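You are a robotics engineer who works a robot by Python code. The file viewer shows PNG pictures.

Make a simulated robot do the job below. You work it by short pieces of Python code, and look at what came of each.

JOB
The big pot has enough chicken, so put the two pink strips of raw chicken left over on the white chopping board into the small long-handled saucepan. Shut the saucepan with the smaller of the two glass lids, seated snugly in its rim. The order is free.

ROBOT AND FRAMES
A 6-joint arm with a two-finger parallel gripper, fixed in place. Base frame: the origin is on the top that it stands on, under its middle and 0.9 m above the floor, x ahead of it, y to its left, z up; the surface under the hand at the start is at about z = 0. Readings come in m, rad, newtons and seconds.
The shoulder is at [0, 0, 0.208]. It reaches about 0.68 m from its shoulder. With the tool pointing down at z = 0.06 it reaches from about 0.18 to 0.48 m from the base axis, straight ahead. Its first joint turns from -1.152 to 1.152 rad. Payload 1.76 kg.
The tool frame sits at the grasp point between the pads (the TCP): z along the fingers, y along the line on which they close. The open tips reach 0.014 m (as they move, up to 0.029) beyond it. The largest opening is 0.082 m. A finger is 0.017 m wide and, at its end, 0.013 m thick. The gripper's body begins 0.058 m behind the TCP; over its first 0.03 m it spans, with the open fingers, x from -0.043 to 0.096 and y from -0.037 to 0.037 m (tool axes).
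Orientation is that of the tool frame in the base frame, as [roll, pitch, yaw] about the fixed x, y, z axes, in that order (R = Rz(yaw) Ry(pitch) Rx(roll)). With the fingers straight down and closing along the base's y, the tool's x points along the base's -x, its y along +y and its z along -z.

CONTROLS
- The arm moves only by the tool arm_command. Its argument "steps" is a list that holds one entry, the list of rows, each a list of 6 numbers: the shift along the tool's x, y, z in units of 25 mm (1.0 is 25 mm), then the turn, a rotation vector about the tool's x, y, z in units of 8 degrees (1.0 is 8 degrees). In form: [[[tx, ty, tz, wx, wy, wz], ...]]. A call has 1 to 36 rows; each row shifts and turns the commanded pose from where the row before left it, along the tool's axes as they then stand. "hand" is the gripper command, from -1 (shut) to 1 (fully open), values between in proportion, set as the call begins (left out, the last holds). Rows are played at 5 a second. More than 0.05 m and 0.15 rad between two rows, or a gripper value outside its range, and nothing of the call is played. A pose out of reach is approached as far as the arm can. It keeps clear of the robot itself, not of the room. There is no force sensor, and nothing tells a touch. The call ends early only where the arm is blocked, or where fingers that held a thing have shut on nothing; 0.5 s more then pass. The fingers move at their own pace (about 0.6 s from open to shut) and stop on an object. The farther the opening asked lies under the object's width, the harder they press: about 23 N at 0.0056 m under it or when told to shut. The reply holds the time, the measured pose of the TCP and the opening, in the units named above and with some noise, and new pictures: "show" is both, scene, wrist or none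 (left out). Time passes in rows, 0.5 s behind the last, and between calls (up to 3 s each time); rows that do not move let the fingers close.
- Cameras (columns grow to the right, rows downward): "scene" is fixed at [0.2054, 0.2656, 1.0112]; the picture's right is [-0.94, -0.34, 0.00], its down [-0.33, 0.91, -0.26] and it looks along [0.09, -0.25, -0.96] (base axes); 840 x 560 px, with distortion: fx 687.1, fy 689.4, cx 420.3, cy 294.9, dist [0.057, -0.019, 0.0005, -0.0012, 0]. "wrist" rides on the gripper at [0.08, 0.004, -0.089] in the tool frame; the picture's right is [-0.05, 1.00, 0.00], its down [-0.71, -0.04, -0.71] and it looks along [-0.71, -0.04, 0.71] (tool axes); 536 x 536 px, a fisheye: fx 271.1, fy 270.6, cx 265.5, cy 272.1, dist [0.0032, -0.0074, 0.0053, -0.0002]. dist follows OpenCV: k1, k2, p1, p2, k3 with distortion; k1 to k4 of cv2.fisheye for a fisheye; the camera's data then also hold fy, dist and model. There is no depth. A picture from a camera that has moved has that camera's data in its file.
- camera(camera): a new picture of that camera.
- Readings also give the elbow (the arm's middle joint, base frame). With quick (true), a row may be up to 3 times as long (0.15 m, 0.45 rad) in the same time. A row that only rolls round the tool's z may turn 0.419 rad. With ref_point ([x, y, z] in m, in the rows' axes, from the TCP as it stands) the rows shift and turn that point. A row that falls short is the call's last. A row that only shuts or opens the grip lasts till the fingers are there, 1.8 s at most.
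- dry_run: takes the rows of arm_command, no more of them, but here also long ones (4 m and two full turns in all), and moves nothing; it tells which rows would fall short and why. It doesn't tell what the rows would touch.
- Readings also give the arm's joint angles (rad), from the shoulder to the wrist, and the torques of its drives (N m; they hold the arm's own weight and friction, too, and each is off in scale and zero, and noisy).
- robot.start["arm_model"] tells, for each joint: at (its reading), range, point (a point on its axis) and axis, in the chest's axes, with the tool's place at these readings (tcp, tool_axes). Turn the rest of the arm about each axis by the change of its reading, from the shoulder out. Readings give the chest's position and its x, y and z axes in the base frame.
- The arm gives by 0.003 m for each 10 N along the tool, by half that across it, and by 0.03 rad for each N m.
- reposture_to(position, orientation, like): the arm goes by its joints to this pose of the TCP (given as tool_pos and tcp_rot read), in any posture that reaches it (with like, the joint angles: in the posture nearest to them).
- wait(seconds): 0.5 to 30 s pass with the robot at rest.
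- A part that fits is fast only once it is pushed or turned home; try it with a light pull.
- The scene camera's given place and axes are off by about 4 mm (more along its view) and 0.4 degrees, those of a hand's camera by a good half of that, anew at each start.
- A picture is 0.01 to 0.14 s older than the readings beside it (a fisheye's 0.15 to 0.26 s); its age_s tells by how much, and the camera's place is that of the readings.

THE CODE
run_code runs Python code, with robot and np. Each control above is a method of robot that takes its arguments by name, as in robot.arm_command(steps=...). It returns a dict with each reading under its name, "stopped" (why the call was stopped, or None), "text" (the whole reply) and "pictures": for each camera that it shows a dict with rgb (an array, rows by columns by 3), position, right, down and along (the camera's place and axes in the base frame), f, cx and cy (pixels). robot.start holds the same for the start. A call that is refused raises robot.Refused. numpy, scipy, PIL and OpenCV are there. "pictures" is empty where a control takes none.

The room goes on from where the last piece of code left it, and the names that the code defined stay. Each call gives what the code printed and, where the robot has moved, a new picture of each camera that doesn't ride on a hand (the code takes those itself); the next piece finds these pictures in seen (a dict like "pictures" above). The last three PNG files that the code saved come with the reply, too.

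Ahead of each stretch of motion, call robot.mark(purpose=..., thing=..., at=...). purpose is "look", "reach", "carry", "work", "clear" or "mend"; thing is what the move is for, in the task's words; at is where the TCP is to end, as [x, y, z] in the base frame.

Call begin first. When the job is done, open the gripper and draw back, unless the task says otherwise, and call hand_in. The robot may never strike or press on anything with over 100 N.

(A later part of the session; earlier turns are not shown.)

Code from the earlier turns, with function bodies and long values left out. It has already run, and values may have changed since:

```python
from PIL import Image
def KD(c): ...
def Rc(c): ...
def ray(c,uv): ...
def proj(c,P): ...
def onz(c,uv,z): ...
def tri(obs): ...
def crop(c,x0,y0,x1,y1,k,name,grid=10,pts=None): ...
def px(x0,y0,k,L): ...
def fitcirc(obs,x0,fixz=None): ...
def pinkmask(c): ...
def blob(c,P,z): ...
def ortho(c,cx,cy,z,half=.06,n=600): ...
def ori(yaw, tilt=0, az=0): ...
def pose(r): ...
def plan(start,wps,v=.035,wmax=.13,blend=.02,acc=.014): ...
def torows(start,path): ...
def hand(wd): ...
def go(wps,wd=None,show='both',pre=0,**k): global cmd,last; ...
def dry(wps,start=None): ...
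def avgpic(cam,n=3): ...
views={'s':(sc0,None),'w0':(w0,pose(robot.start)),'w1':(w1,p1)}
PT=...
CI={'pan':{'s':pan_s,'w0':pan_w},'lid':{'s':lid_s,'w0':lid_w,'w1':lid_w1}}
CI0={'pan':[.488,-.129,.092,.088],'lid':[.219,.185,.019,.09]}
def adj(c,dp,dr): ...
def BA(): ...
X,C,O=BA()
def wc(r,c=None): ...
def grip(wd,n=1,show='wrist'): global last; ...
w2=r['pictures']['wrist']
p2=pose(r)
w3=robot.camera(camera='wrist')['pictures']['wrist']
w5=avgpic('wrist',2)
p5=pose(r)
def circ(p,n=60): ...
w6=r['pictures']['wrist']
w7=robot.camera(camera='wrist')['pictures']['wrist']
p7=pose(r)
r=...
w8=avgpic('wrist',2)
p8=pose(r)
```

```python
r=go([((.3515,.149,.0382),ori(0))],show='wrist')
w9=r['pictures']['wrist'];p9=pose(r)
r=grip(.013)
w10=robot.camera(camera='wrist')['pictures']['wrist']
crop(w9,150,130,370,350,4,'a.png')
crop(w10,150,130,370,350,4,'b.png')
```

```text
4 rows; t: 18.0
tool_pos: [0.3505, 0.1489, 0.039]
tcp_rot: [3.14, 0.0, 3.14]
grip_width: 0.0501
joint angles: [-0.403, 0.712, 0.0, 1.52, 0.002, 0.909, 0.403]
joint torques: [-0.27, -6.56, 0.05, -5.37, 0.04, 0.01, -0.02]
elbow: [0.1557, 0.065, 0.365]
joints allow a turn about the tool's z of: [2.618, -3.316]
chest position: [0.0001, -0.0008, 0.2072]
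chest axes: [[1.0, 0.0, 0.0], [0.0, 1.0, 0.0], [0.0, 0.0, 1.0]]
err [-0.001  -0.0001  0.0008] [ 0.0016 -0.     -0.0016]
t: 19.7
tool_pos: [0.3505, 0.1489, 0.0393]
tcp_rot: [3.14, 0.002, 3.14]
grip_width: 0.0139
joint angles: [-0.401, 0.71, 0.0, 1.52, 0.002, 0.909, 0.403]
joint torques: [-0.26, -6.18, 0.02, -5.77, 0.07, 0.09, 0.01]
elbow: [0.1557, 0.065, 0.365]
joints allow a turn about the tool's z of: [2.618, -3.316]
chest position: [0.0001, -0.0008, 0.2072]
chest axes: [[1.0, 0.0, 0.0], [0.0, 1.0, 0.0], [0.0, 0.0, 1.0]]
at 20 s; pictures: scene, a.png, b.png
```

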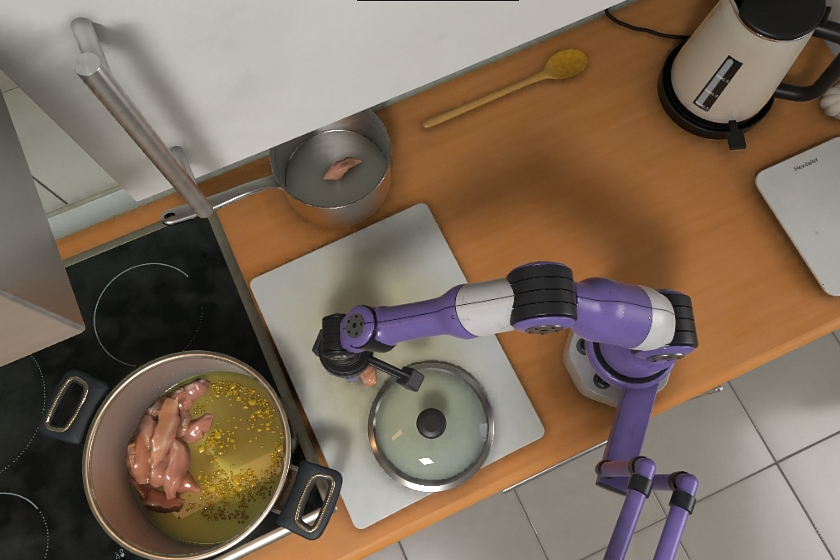

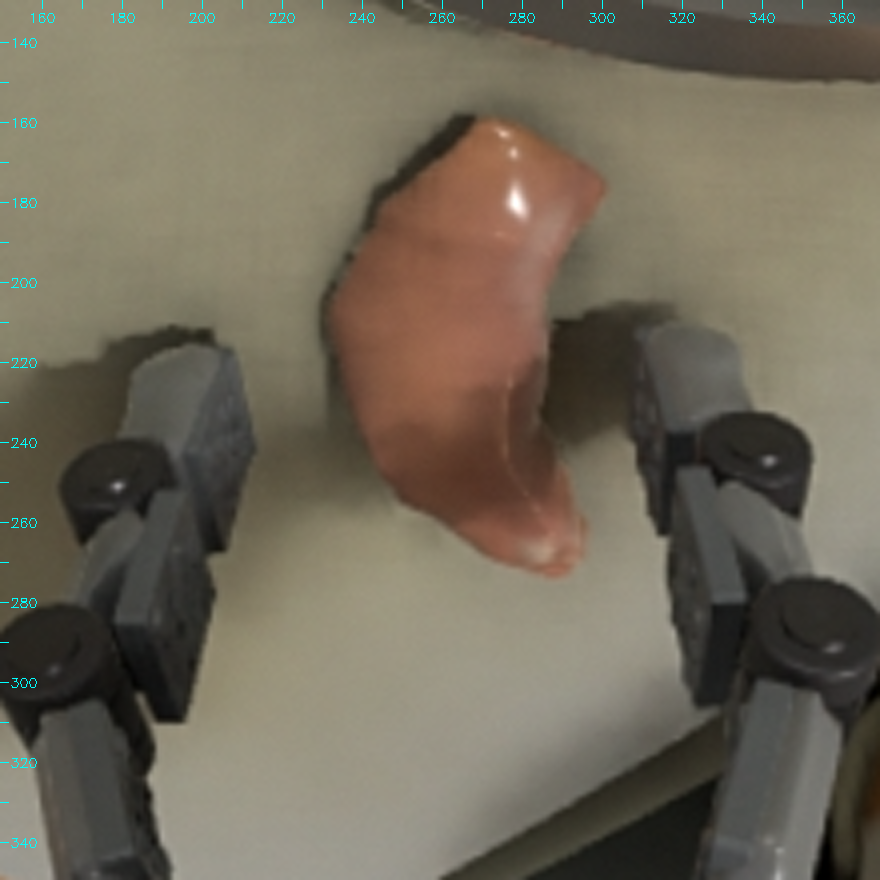

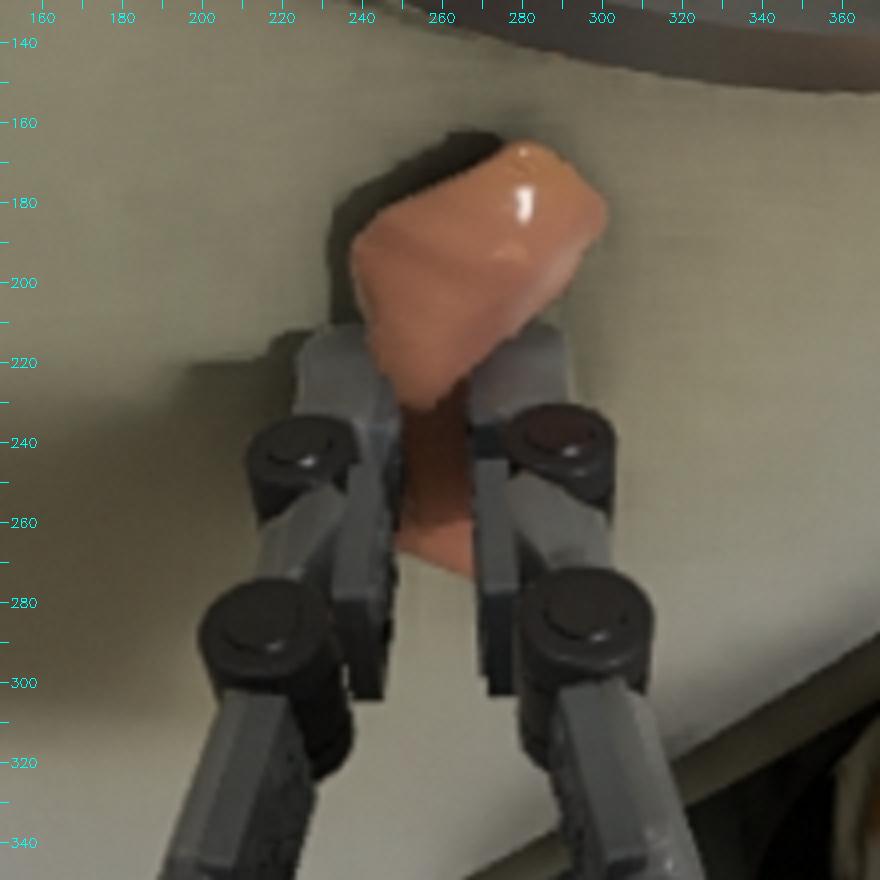

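```python
w10=robot.camera(camera='wrist')['pictures']['wrist']
crop(w10,150,130,370,350,3,'b.png')
views.update({'w2':(w2,p2),'w5':(w5,p5),'w7':(w7,p7),'w8':(w8,p8)})
del views['w2']
CI['pan']['w5']=px(70,60,3,[(205,365),(222,258),(272,170),(340,110),(440,60),(580,36),(700,47),(820,92),(930,168),(1010,268),(1058,380),(1070,470),(1048,590),(985,690),(890,752),(790,779),(620,777),(540,757),(350,660),(285,590),(228,490)])
CI['pan']['w7']=px(0,0,2,[(90,460),(110,378),(175,308),(290,264),(420,254),(560,275),(700,328),(820,402),(920,496),(965,575),(978,650),(960,730),(910,785),(800,833),(300,742),(210,686),(140,615),(103,540)])
CI['lid']['w8']=px(0,0,2,[(303,10),(325,70),(375,140),(450,197),(550,238),(680,255),(780,241),(860,200),(915,145),(942,102)])
PT['B1']['w8']=(288,233.7); PT['B2']['w8']=(271,135.5); PT['cap']['w8']=(414.5,490.5); PT['bc2']['w8']=(217,342)
PT['pb']={'w5':(294,169.2),'s':(337.3,177.5)}
X,C,O=BA()
crop(w5,70,60,450,400,3,'a.png',pts=proj(C['w5'],circ(O['pan'])))
scn=adj(seen['scene'],X[:3],X[3:6])
print(onz(scn,np.array([(323,178),(361,160)]),.012))
crop(scn,250,90,410,250,5,'c.png',pts=proj(scn,circ(O['pan'])))
```

```text
rms 0.8893446519832767 scene [ 0.0015  0.0011 -0.001   0.0024 -0.0006  0.0051] wrist [-0.001   0.0031 -0.0026  0.0012 -0.0016 -0.0011]
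A1 [0.2501 0.0315 0.0146] [0.0007 0.0008 0.0034]
A2 [0.2879 0.0845 0.0139] [0.0007 0.0009 0.0031]
B1 [0.3909 0.1651 0.0144] [0.0009 0.0007 0.0029]
B2 [0.316  0.156  0.0182] [0.0007 0.0006 0.0029]
knob [0.221  0.1891 0.0697] [0.0008 0.001  0.0028]
bc1 [ 0.3431 -0.1256  0.0199] [0.0016 0.0017 0.0056]
bc2 [0.5503 0.0814 0.0113] [0.0014 0.0009 0.003 ]
bc3 [0.2671 0.3515 0.0125] [0.0012 0.0014 0.0037]
bc4 [0.0665 0.143  0.0106] [0.0012 0.0011 0.003 ]
cap [1.1875 0.5781 0.2619] [0.0131 0.0079 0.0033]
pb [ 0.4916 -0.1233  0.0057] [0.001  0.0008 0.0034]
pan [ 0.4914 -0.123   0.094   0.0881] [0.0008 0.0005 0.0028 0.0003]
lid [0.2208 0.1889 0.0214 0.0896] [0.0007 0.0007 0.0028 0.0003]
pads [ 0.008   0.0099  0.0074 -0.0103  0.0082  0.0206  0.0079  0.0004]
[[ 0.5106 -0.1124  0.012 ]
 [ 0.4658 -0.1618  0.012 ]]
at 20 s; pictures: b.png, a.png, c.png
```

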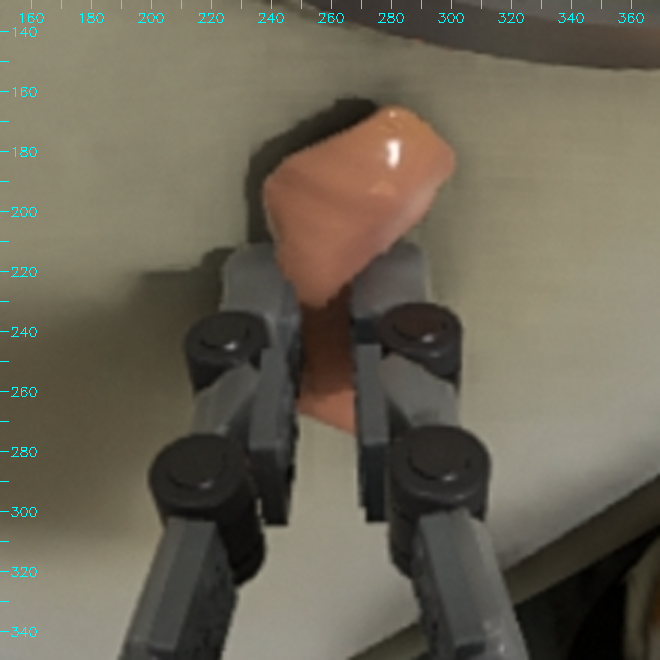

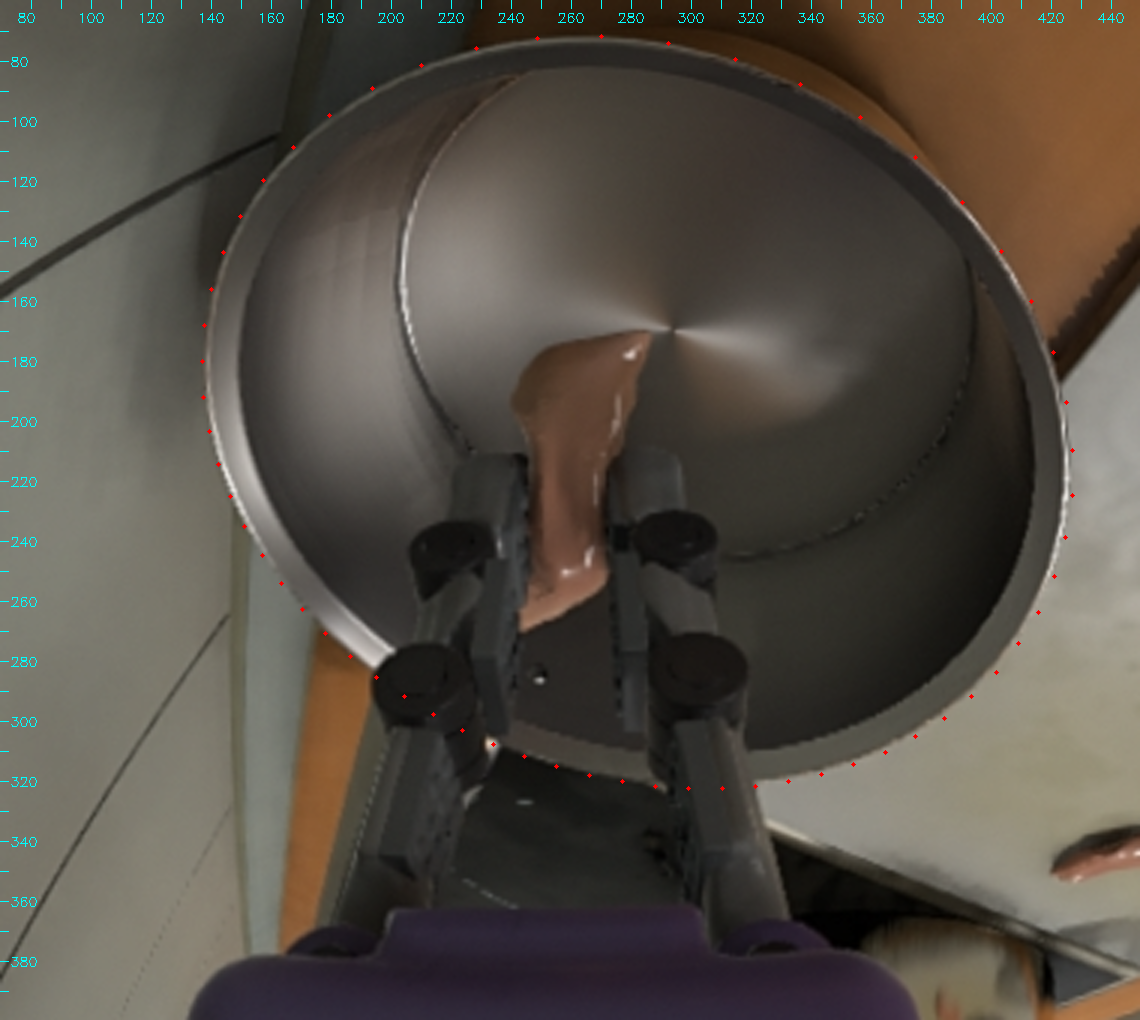

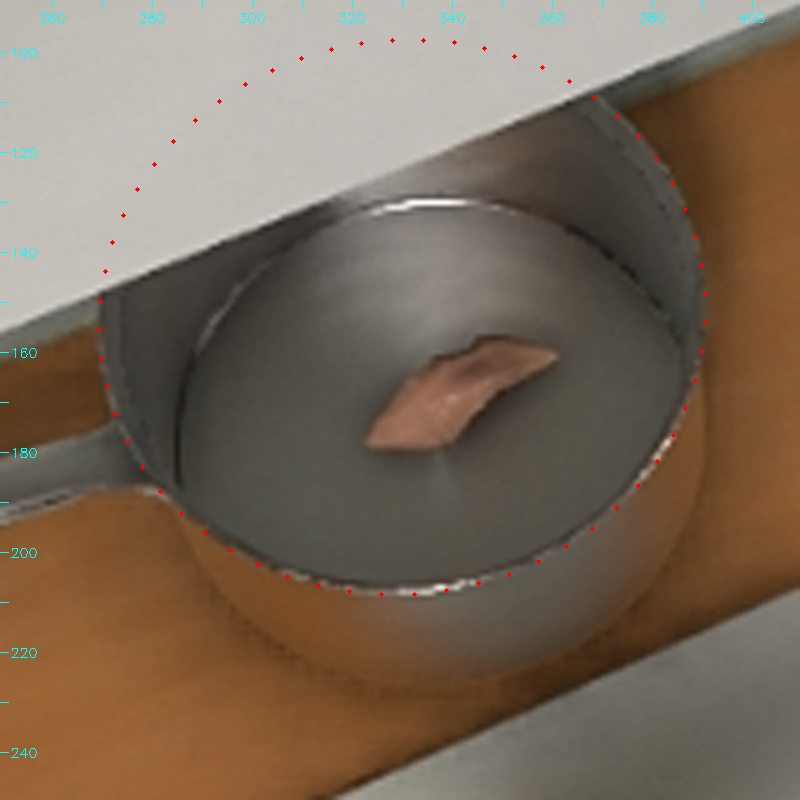

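```python
robot.mark(purpose='carry',thing='second pink strip of raw chicken, into the small saucepan',at=[.472,-.106,.05])
r=go([((.357,.135,.085),ori(3))],show='wrist')
w11=r['pictures']['wrist']
crop(w11,150,120,370,350,4,'b.png')
```

```text
4 rows; t: 20.9
tool_pos: [0.3565, 0.1365, 0.0858]
tcp_rot: [3.139, 0.002, -3.093]
grip_width: 0.0139
joint angles: [-0.363, 0.609, 0.0, 1.482, -0.002, 1.049, 0.316]
joint torques: [-0.21, -5.63, 0.01, -6.64, 0.16, 0.14, -0.04]
elbow: [0.1415, 0.0569, 0.3827]
joints allow a turn about the tool's z of: [2.618, -3.316]
chest position: [0.0001, -0.0008, 0.2072]
chest axes: [[1.0, 0.0, 0.0], [0.0, 1.0, 0.0], [0.0, 0.0, 1.0]]
err [-0.0005  0.0015  0.0008] [ 0.0027 -0.0019 -0.0038]
at 21 s; pictures: scene, b.png
```

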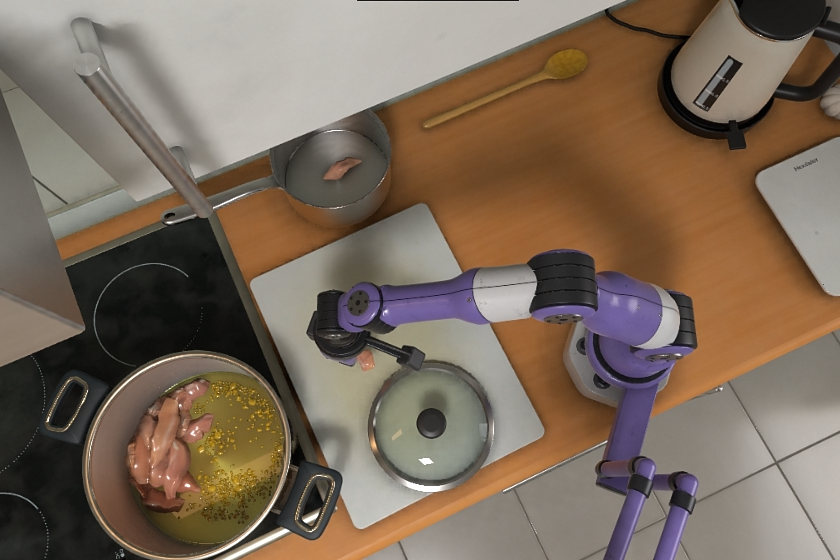

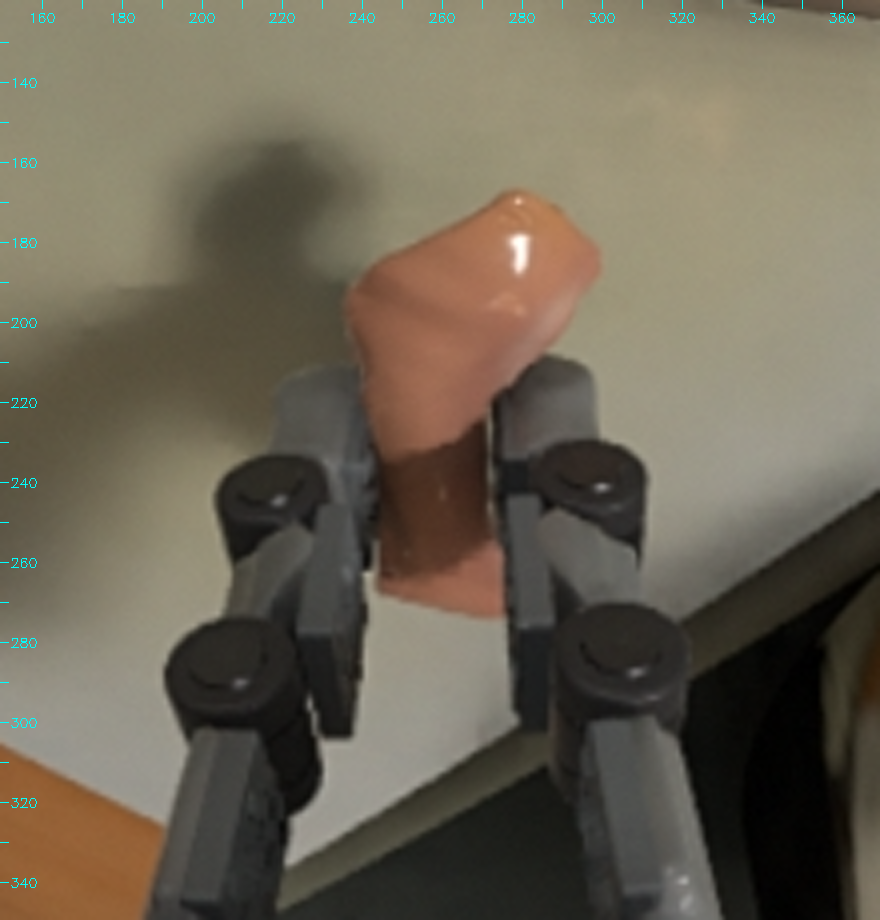

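```python
r=go([((.385,.065,.16),ori(13,3,0)),((.47,-.108,.16),ori(45,13,-13)),((.472,-.107,.049),ori(45,11,-13))],show='wrist',v=.032,acc=.011,blend=.015)
w12=avgpic('wrist',2);p12=pose(r)
crop(w12,0,0,536,536,2,'a.png',20,pts=proj(wc(r,w12),circ(O['pan'])))
```

```text
16 rows; t: 24.5
tool_pos: [0.4713, -0.1076, 0.0507]
tcp_rot: [-2.98, 0.104, -2.347]
grip_width: 0.0139
joint angles: [0.225, 0.993, 0.0, 0.97, -0.005, 0.984, -1.005]
joint torques: [-0.05, -7.27, 0.01, -7.33, 0.03, -0.19, -0.04]
elbow: [0.2009, -0.0453, 0.3128]
joints allow a turn about the tool's z of: [4.014, -1.92]
chest position: [0.0001, -0.0008, 0.2072]
chest axes: [[1.0, 0.0, 0.0], [0.0, 1.0, 0.0], [0.0, 0.0, 1.0]]
err [-0.0007 -0.0006  0.0017] [ 0.0032 -0.0006  0.0011]
[array([ 0.3963, -0.1574,  0.1265]), array([ 0.3963, -0.1574,  0.1265])]
at 24 s; pictures: scene, a.png
```

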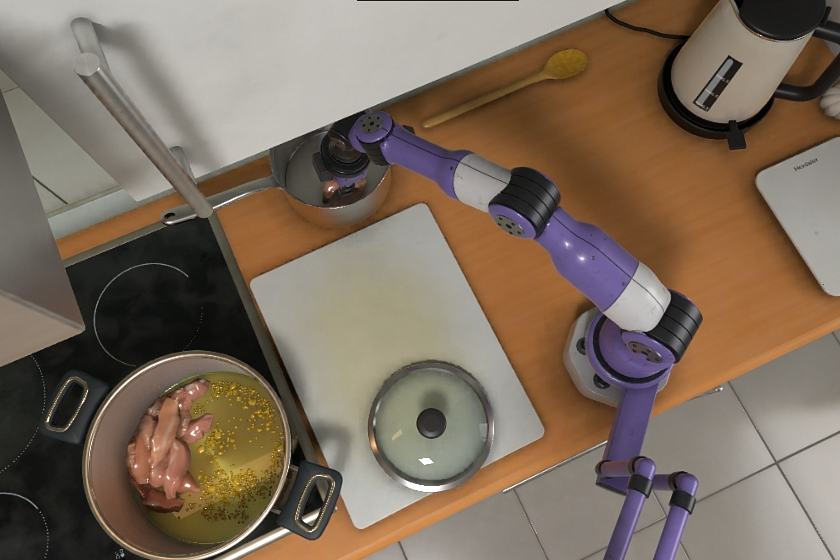

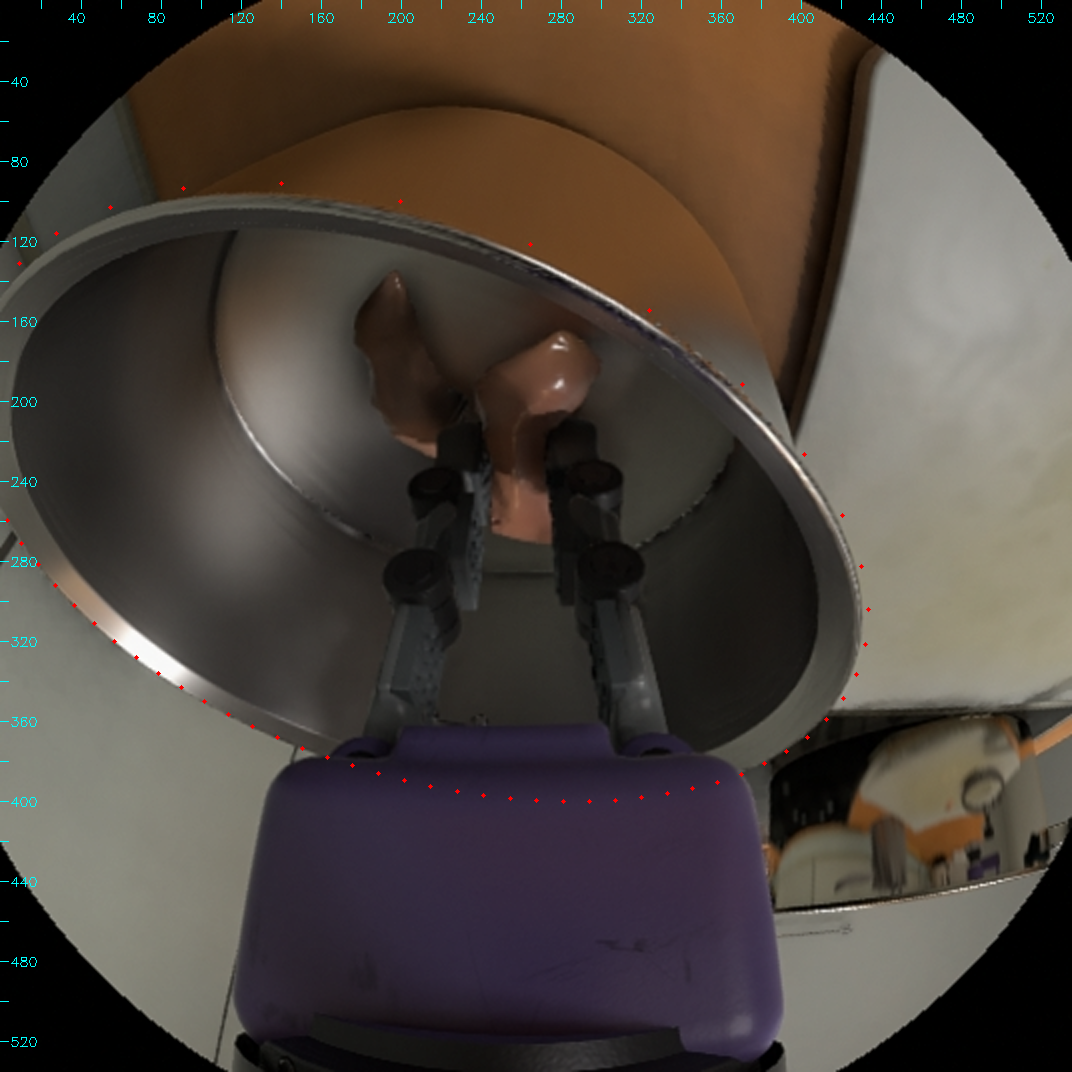

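```python
robot.mark(purpose='clear',thing='second pink strip of raw chicken',at=[.468,-.107,.15])
r=grip(.04)
w13=robot.camera(camera='wrist')['pictures']['wrist']
crop(w13,100,80,420,380,3,'a.png',20)
```

```text
t: 25.2
tool_pos: [0.4713, -0.1077, 0.0506]
tcp_rot: [-2.98, 0.104, -2.347]
grip_width: 0.0398
joint angles: [0.225, 0.993, 0.0, 0.97, -0.005, 0.984, -1.005]
joint torques: [-0.32, -7.49, 0.12, -6.89, 0.07, -0.21, 0.0]
elbow: [0.2009, -0.0453, 0.3128]
joints allow a turn about the tool's z of: [4.014, -1.92]
chest position: [0.0001, -0.0008, 0.2072]
chest axes: [[1.0, 0.0, 0.0], [0.0, 1.0, 0.0], [0.0, 0.0, 1.0]]
at 25 s; pictures: scene, a.png
```

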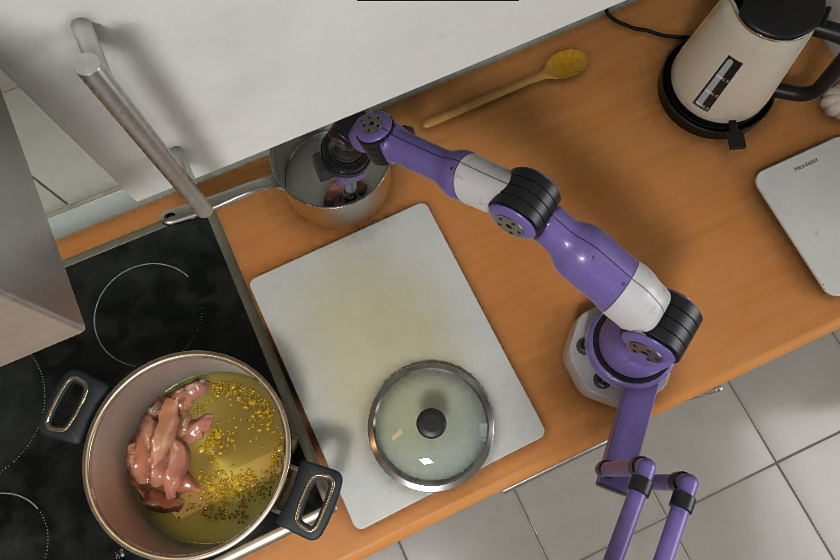

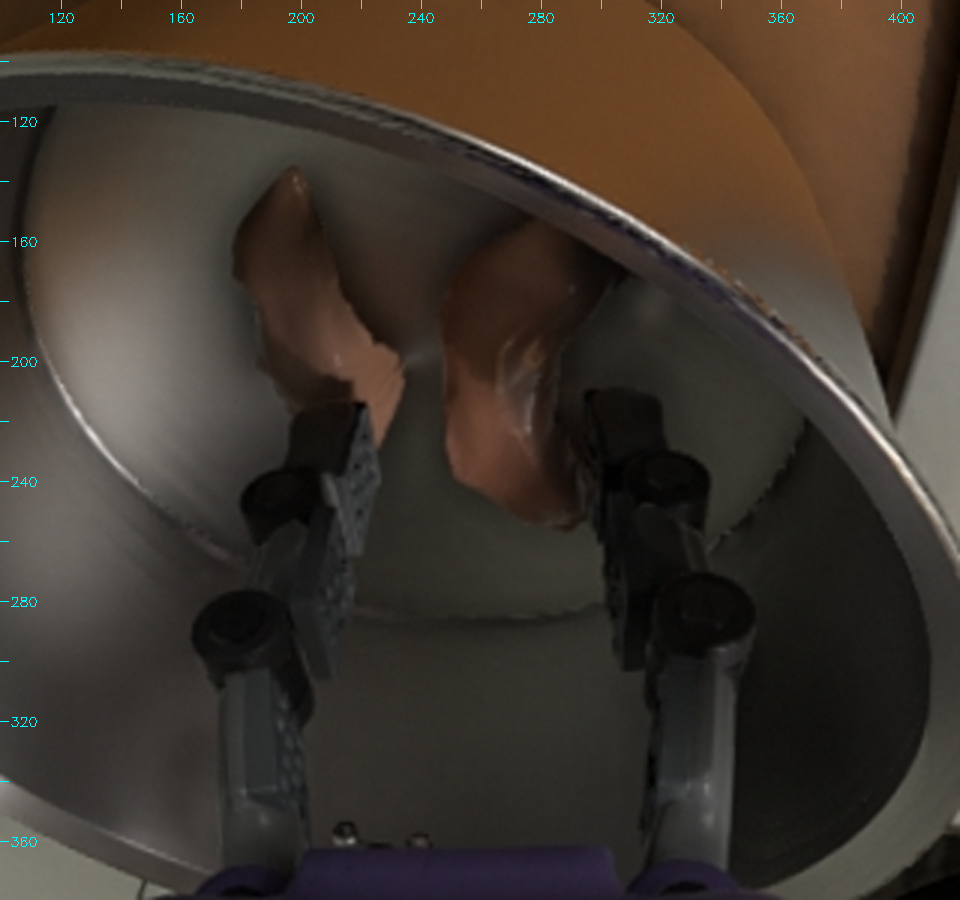

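```python
r=go([((.468,-.105,.14),ori(45,13,-13))],show='wrist')
w14=robot.camera(camera='wrist')['pictures']['wrist'];p14=pose(r)
K=np.array([.221,.189,.061]); azL=np.degrees(np.arctan2(K[1],K[0])); RL=ori(azL,20,azL)
G=K-.015*RL[:,2]
robot.mark(purpose='reach',thing='knob of the smaller glass lid',at=[float(x) for x in G.round(3)])
r=go([((.43,-.06,.165),ori(44,14,-5)),(G-.085*RL[:,2],RL),(G-.045*RL[:,2],RL)],wd=.07,show=None,blend=.015)
w15=avgpic('wrist',2);p15=pose(r)
crop(w14,0,0,536,536,2,'a.png',20)
crop(w15,0,0,536,536,2,'b.png',20,pts=proj(wc(r,w15),circ(O['lid'])))
crop(w15,160,110,360,290,5,'c.png')
```

```text
6 rows; t: 26.7
tool_pos: [0.4684, -0.1045, 0.14]
tcp_rot: [-2.948, 0.123, -2.345]
grip_width: 0.0398
joint angles: [0.222, 0.815, 0.0, 0.925, -0.003, 1.171, -1.004]
joint torques: [-0.28, -6.91, 0.09, -7.65, -0.01, -0.2, 0.03]
elbow: [0.178, -0.0416, 0.3497]
joints allow a turn about the tool's z of: [4.014, -1.92]
chest position: [0.0001, -0.0008, 0.2072]
chest axes: [[1.0, 0.0, 0.0], [0.0, 1.0, 0.0], [0.0, 0.0, 1.0]]
err [0.0004 0.0005 0.    ] [ 0.0023 -0.0026 -0.0004]
15 rows; t: 30.2
tool_pos: [0.206, 0.1767, 0.1181]
tcp_rot: [3.141, 0.348, -2.434]
grip_width: 0.0699
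joint angles: [-0.709, -0.124, 0.0, 2.382, 0.0, 0.538, 0.0]
joint torques: [0.09, -2.7, 0.03, -6.74, -0.04, -0.51, -0.07]
elbow: [-0.0019, -0.0015, 0.4429]
joints allow a turn about the tool's z of: [2.967, -2.967]
chest position: [0.0001, -0.0008, 0.2072]
chest axes: [[1.0, 0.0, 0.0], [0.0, 1.0, 0.0], [0.0, 0.0, 1.0]]
err [0.0006 0.001  0.0007] [-0.0003  0.0012  0.0003]
[array([0.1234, 0.1118, 0.1742]), array([0.1234, 0.1118, 0.1742])]
at 30 s; pictures: scene, a.png, b.png, c.png
```

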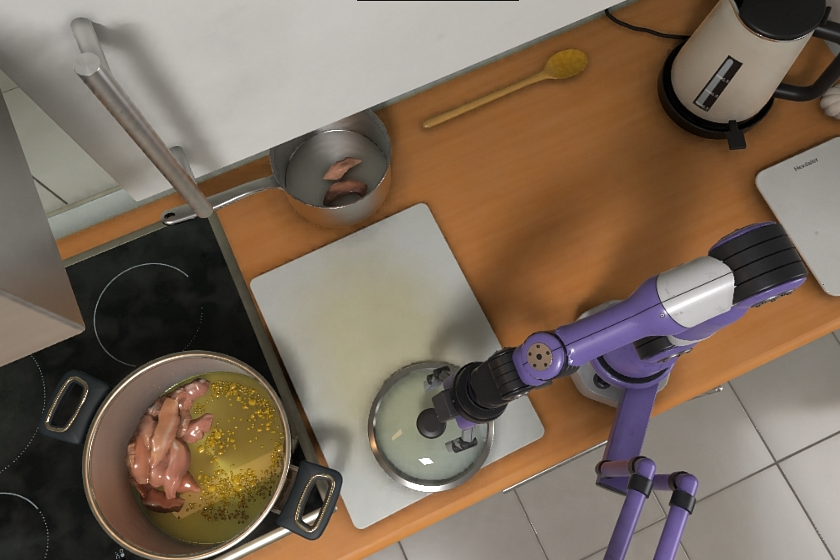

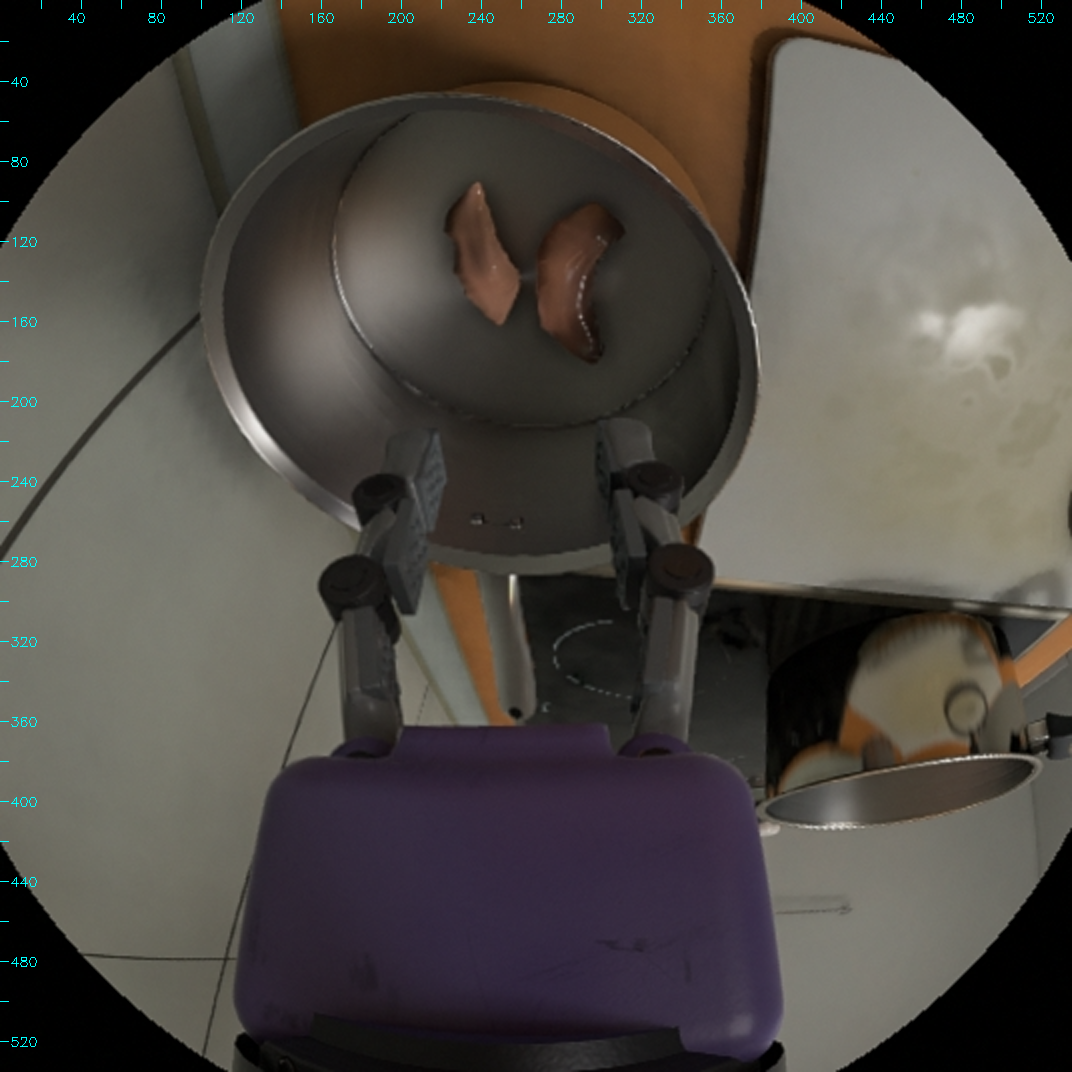

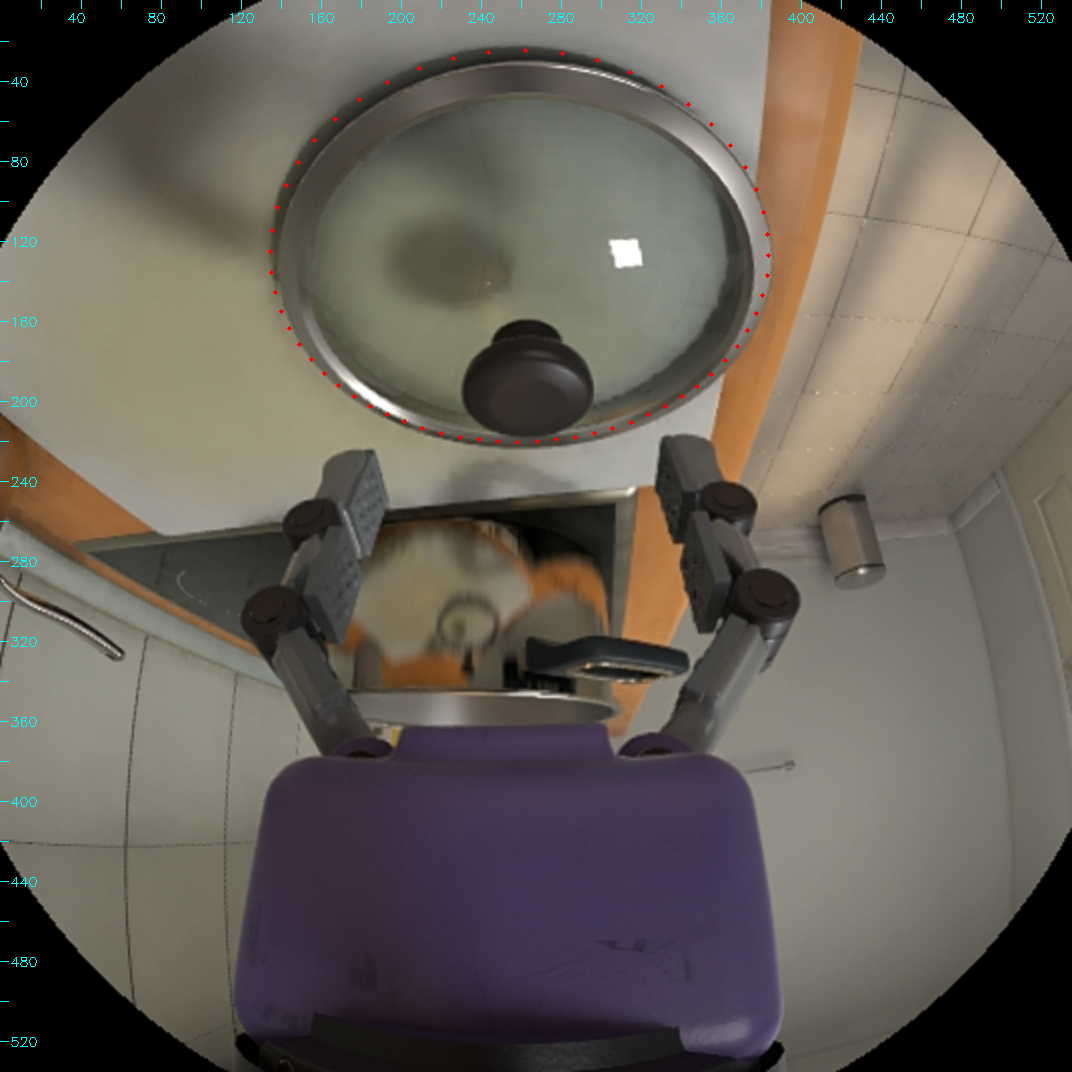

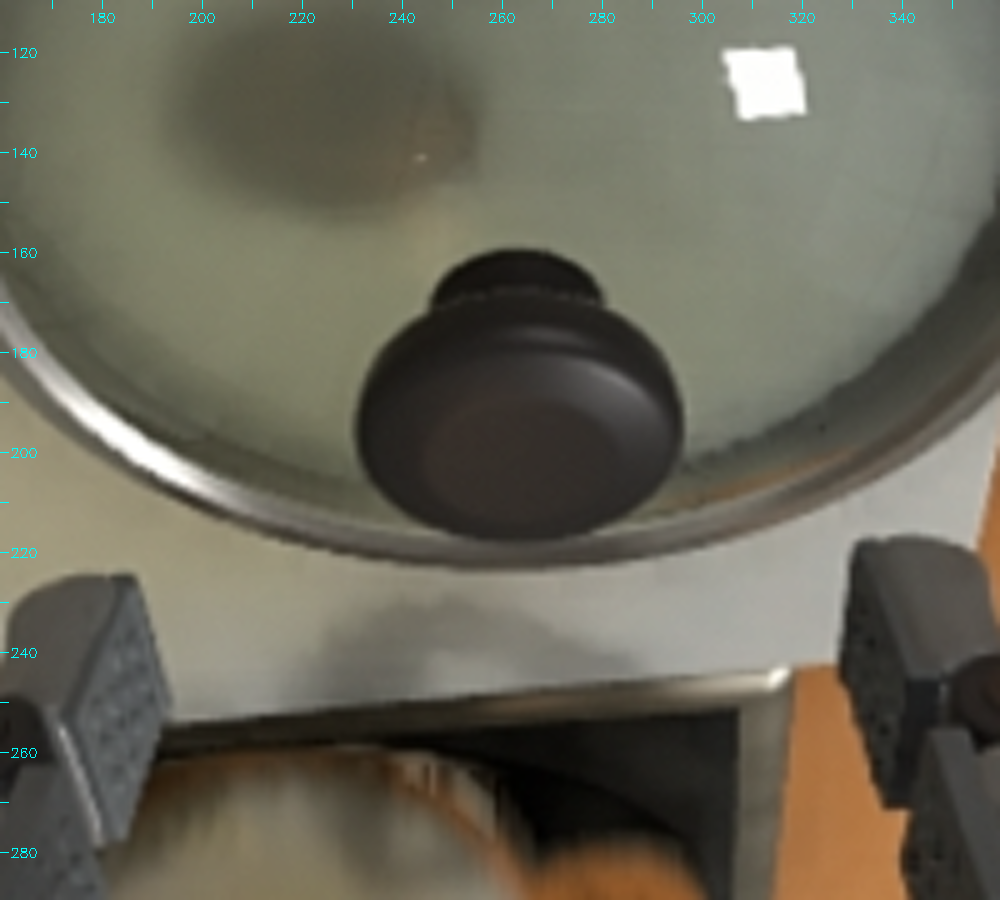

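```python
views.update({'w14':(w14,p14),'w15':(w15,p15),'w12':(w12,p12)})
CI['pan']['w14']=px(0,0,2,[(200,310),(213,230),(255,168),(330,115),(440,91),(540,105),(630,148),(700,212),(745,290),(761,370),(745,455),(700,517),(590,571),(520,575),(440,564),(340,519),(270,463),(220,392)])
CI['pan']['w12']=px(0,0,2,[(10,293),(70,238),(160,202),(270,193),(400,212),(530,258),(650,323),(760,408),(835,505),(862,600),(845,690),(780,755),(300,746),(180,684),(80,612),(25,545)])
CI['lid']['w15']=px(0,0,2,[(277,255),(295,183),(350,118),(430,76),(530,60),(630,78),(710,128),(758,195),(772,265),(752,340),(690,402),(600,439),(520,447),(420,432),(340,387),(290,320)])
PT['knob']['w15']=(263.8,201.3)
PT['bc2']['w15']=(82,267)
PT['bc1']['w14']=(392,21)
PT['hole']={'s':(169,215),'w14':(257.5,356)}
CI['kn']={'w15':px(160,110,5,[(355,425),(365,385),(365,468),(684,420),(675,380),(675,462)]),'s':px(310,295,5,[(532,640),(607,565),(683,642),(607,718)]),'w0':px(300,10,5,[(765,359),(770,509)])}
CI0['kn']=[.221,.189,.061,.0205]
X,C,O=BA()
for i,k in enumerate([k for k in views if k!='s']): print(k,X[12+6*i:18+6*i])
c=wc(r,w15)
print('w15 only, lid',[ (z,fitcirc([(c,CI['lid']['w15'])],CI0['lid'],fixz=z)) for z in (.016,.018,.02,.022)])
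print('knob',[onz(c,(263.8,201.3),z) for z in (.066,.068,.07)],[onz(c,(263.5,193.3),z) for z in (.058,.06,.062)])
crop(w15,120,10,400,240,4,'c.png',pts=np.vstack([proj(C['w15'],circ(O['lid'])),proj(C['w15'],circ(O['kn'],24))]))
```

```text
rms 0.9145413260898981 scene [ 0.0002  0.0017  0.0017  0.0023 -0.0016  0.0052] wrist [-0.0008  0.0031 -0.0062  0.0009 -0.0012 -0.0011]
A1 [0.25   0.0321 0.0177] [0.0006 0.0008 0.0029]
A2 [0.2878 0.0851 0.0173] [0.0007 0.0008 0.0026]
B1 [0.3906 0.1656 0.0183] [0.0009 0.0007 0.0024]
B2 [0.3158 0.1565 0.022 ] [0.0007 0.0006 0.0024]
knob [0.2205 0.1902 0.0729] [0.0007 0.0008 0.0022]
bc1 [ 0.3467 -0.127   0.0142] [0.0008 0.0006 0.0028]
bc2 [0.5499 0.082  0.0151] [0.0014 0.0008 0.0025]
bc3 [0.2668 0.3519 0.0167] [0.0011 0.0013 0.0031]
bc4 [0.0663 0.1435 0.0144] [0.001  0.001  0.0024]
cap [1.1879 0.5788 0.266 ] [0.0131 0.0078 0.0028]
pb [ 0.4914 -0.1228  0.0085] [0.001  0.0008 0.0029]
hole [0.6641 0.0489 0.1031] [0.0014 0.001  0.0025]
pan [ 0.4909 -0.1227  0.0977  0.0885] [0.0007 0.0004 0.0023 0.0003]
lid [0.2206 0.1894 0.0253 0.0896] [0.0006 0.0007 0.0022 0.0003]
kn [0.2206 0.1902 0.0684 0.0204] [0.0008 0.0008 0.0023 0.0003]
pads [ 0.008   0.0066  0.0074 -0.0136  0.0082  0.0173  0.008  -0.0029]
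w0 [ 0.0002  0.0005  0.0001  0.0044 -0.0006  0.0016]
w1 [ 0.0005  0.0002 -0.0005 -0.0009 -0.0004  0.0001]
w5 [-0.0001 -0.0001  0.0025  0.0008 -0.0009 -0.    ]
w7 [-0.0003 -0.0003 -0.0011 -0.0006 -0.002   0.0001]
w8 [-0.0002  0.0004  0.0007  0.0004 -0.0005 -0.0002]
w14 [ 0.0005  0.0005 -0.0015  0.      0.001   0.001 ]
w15 [ 0.     -0.0008 -0.0002 -0.0032  0.0005 -0.0012]
w12 [-0.0008 -0.0006  0.0009  0.0004 -0.0001 -0.0005]
w15 only, lid [(0.016, (array([0.227 , 0.1963, 0.019 , 0.0956]), np.float64(0.000545993980733577))), (0.018, (array([0.2257, 0.1953, 0.3203, 0.0944]), np.float64(0.0005393461821250938))), (0.02, (array([0.2244, 0.1942, 0.0558, 0.0933]), np.float64(0.0005326983835329493))), (0.022, (array([0.2231, 0.1932, 0.0193, 0.0921]), np.float64(0.000526050584911947)))]
knob [array([0.2272, 0.1969, 0.066 ]), array([0.2253, 0.1954, 0.068 ]), array([0.2235, 0.1939, 0.07  ])] [array([0.2281, 0.1974, 0.058 ]), array([0.2263, 0.1961, 0.06  ]), array([0.2246, 0.1947, 0.062 ])]
at 30 s; pictures: c.png
```

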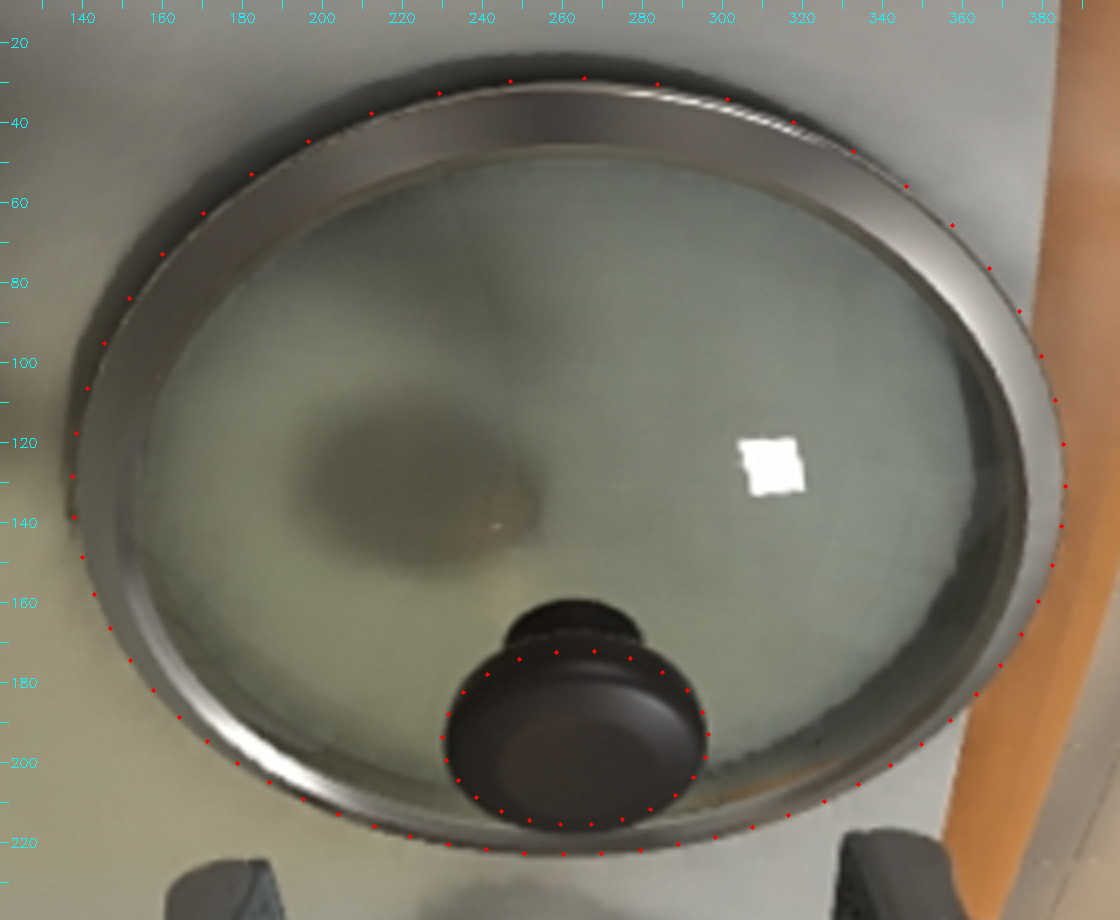

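```python
r=robot.wait(seconds=.5); print(r['text'])
w16=avgpic('wrist',2);p16=pose(r)
crop(w16,120,10,400,240,4,'c.png')
crop(w13,0,60,460,400,3,'a.png',20)
crop(w3,0,0,536,536,2,'b.png',20)
```

```text
t: 30.7
tool_pos: [0.2057, 0.1766, 0.1182]
tcp_rot: [3.141, 0.348, -2.434]
grip_width: 0.0699
joint angles: [-0.709, -0.126, 0.0, 2.384, 0.0, 0.538, 0.002]
joint torques: [-0.28, -2.82, 0.14, -6.5, 0.06, -0.4, 0.01]
elbow: [-0.0019, -0.0015, 0.4429]
chest position: [0.0001, -0.0008, 0.2072]
chest axes: [[1.0, 0.0, 0.0], [0.0, 1.0, 0.0], [0.0, 0.0, 1.0]]
[array([0.1231, 0.1116, 0.1742]), array([0.1231, 0.1116, 0.1742])]
at 31 s; pictures: scene, c.png, a.png, b.png
```

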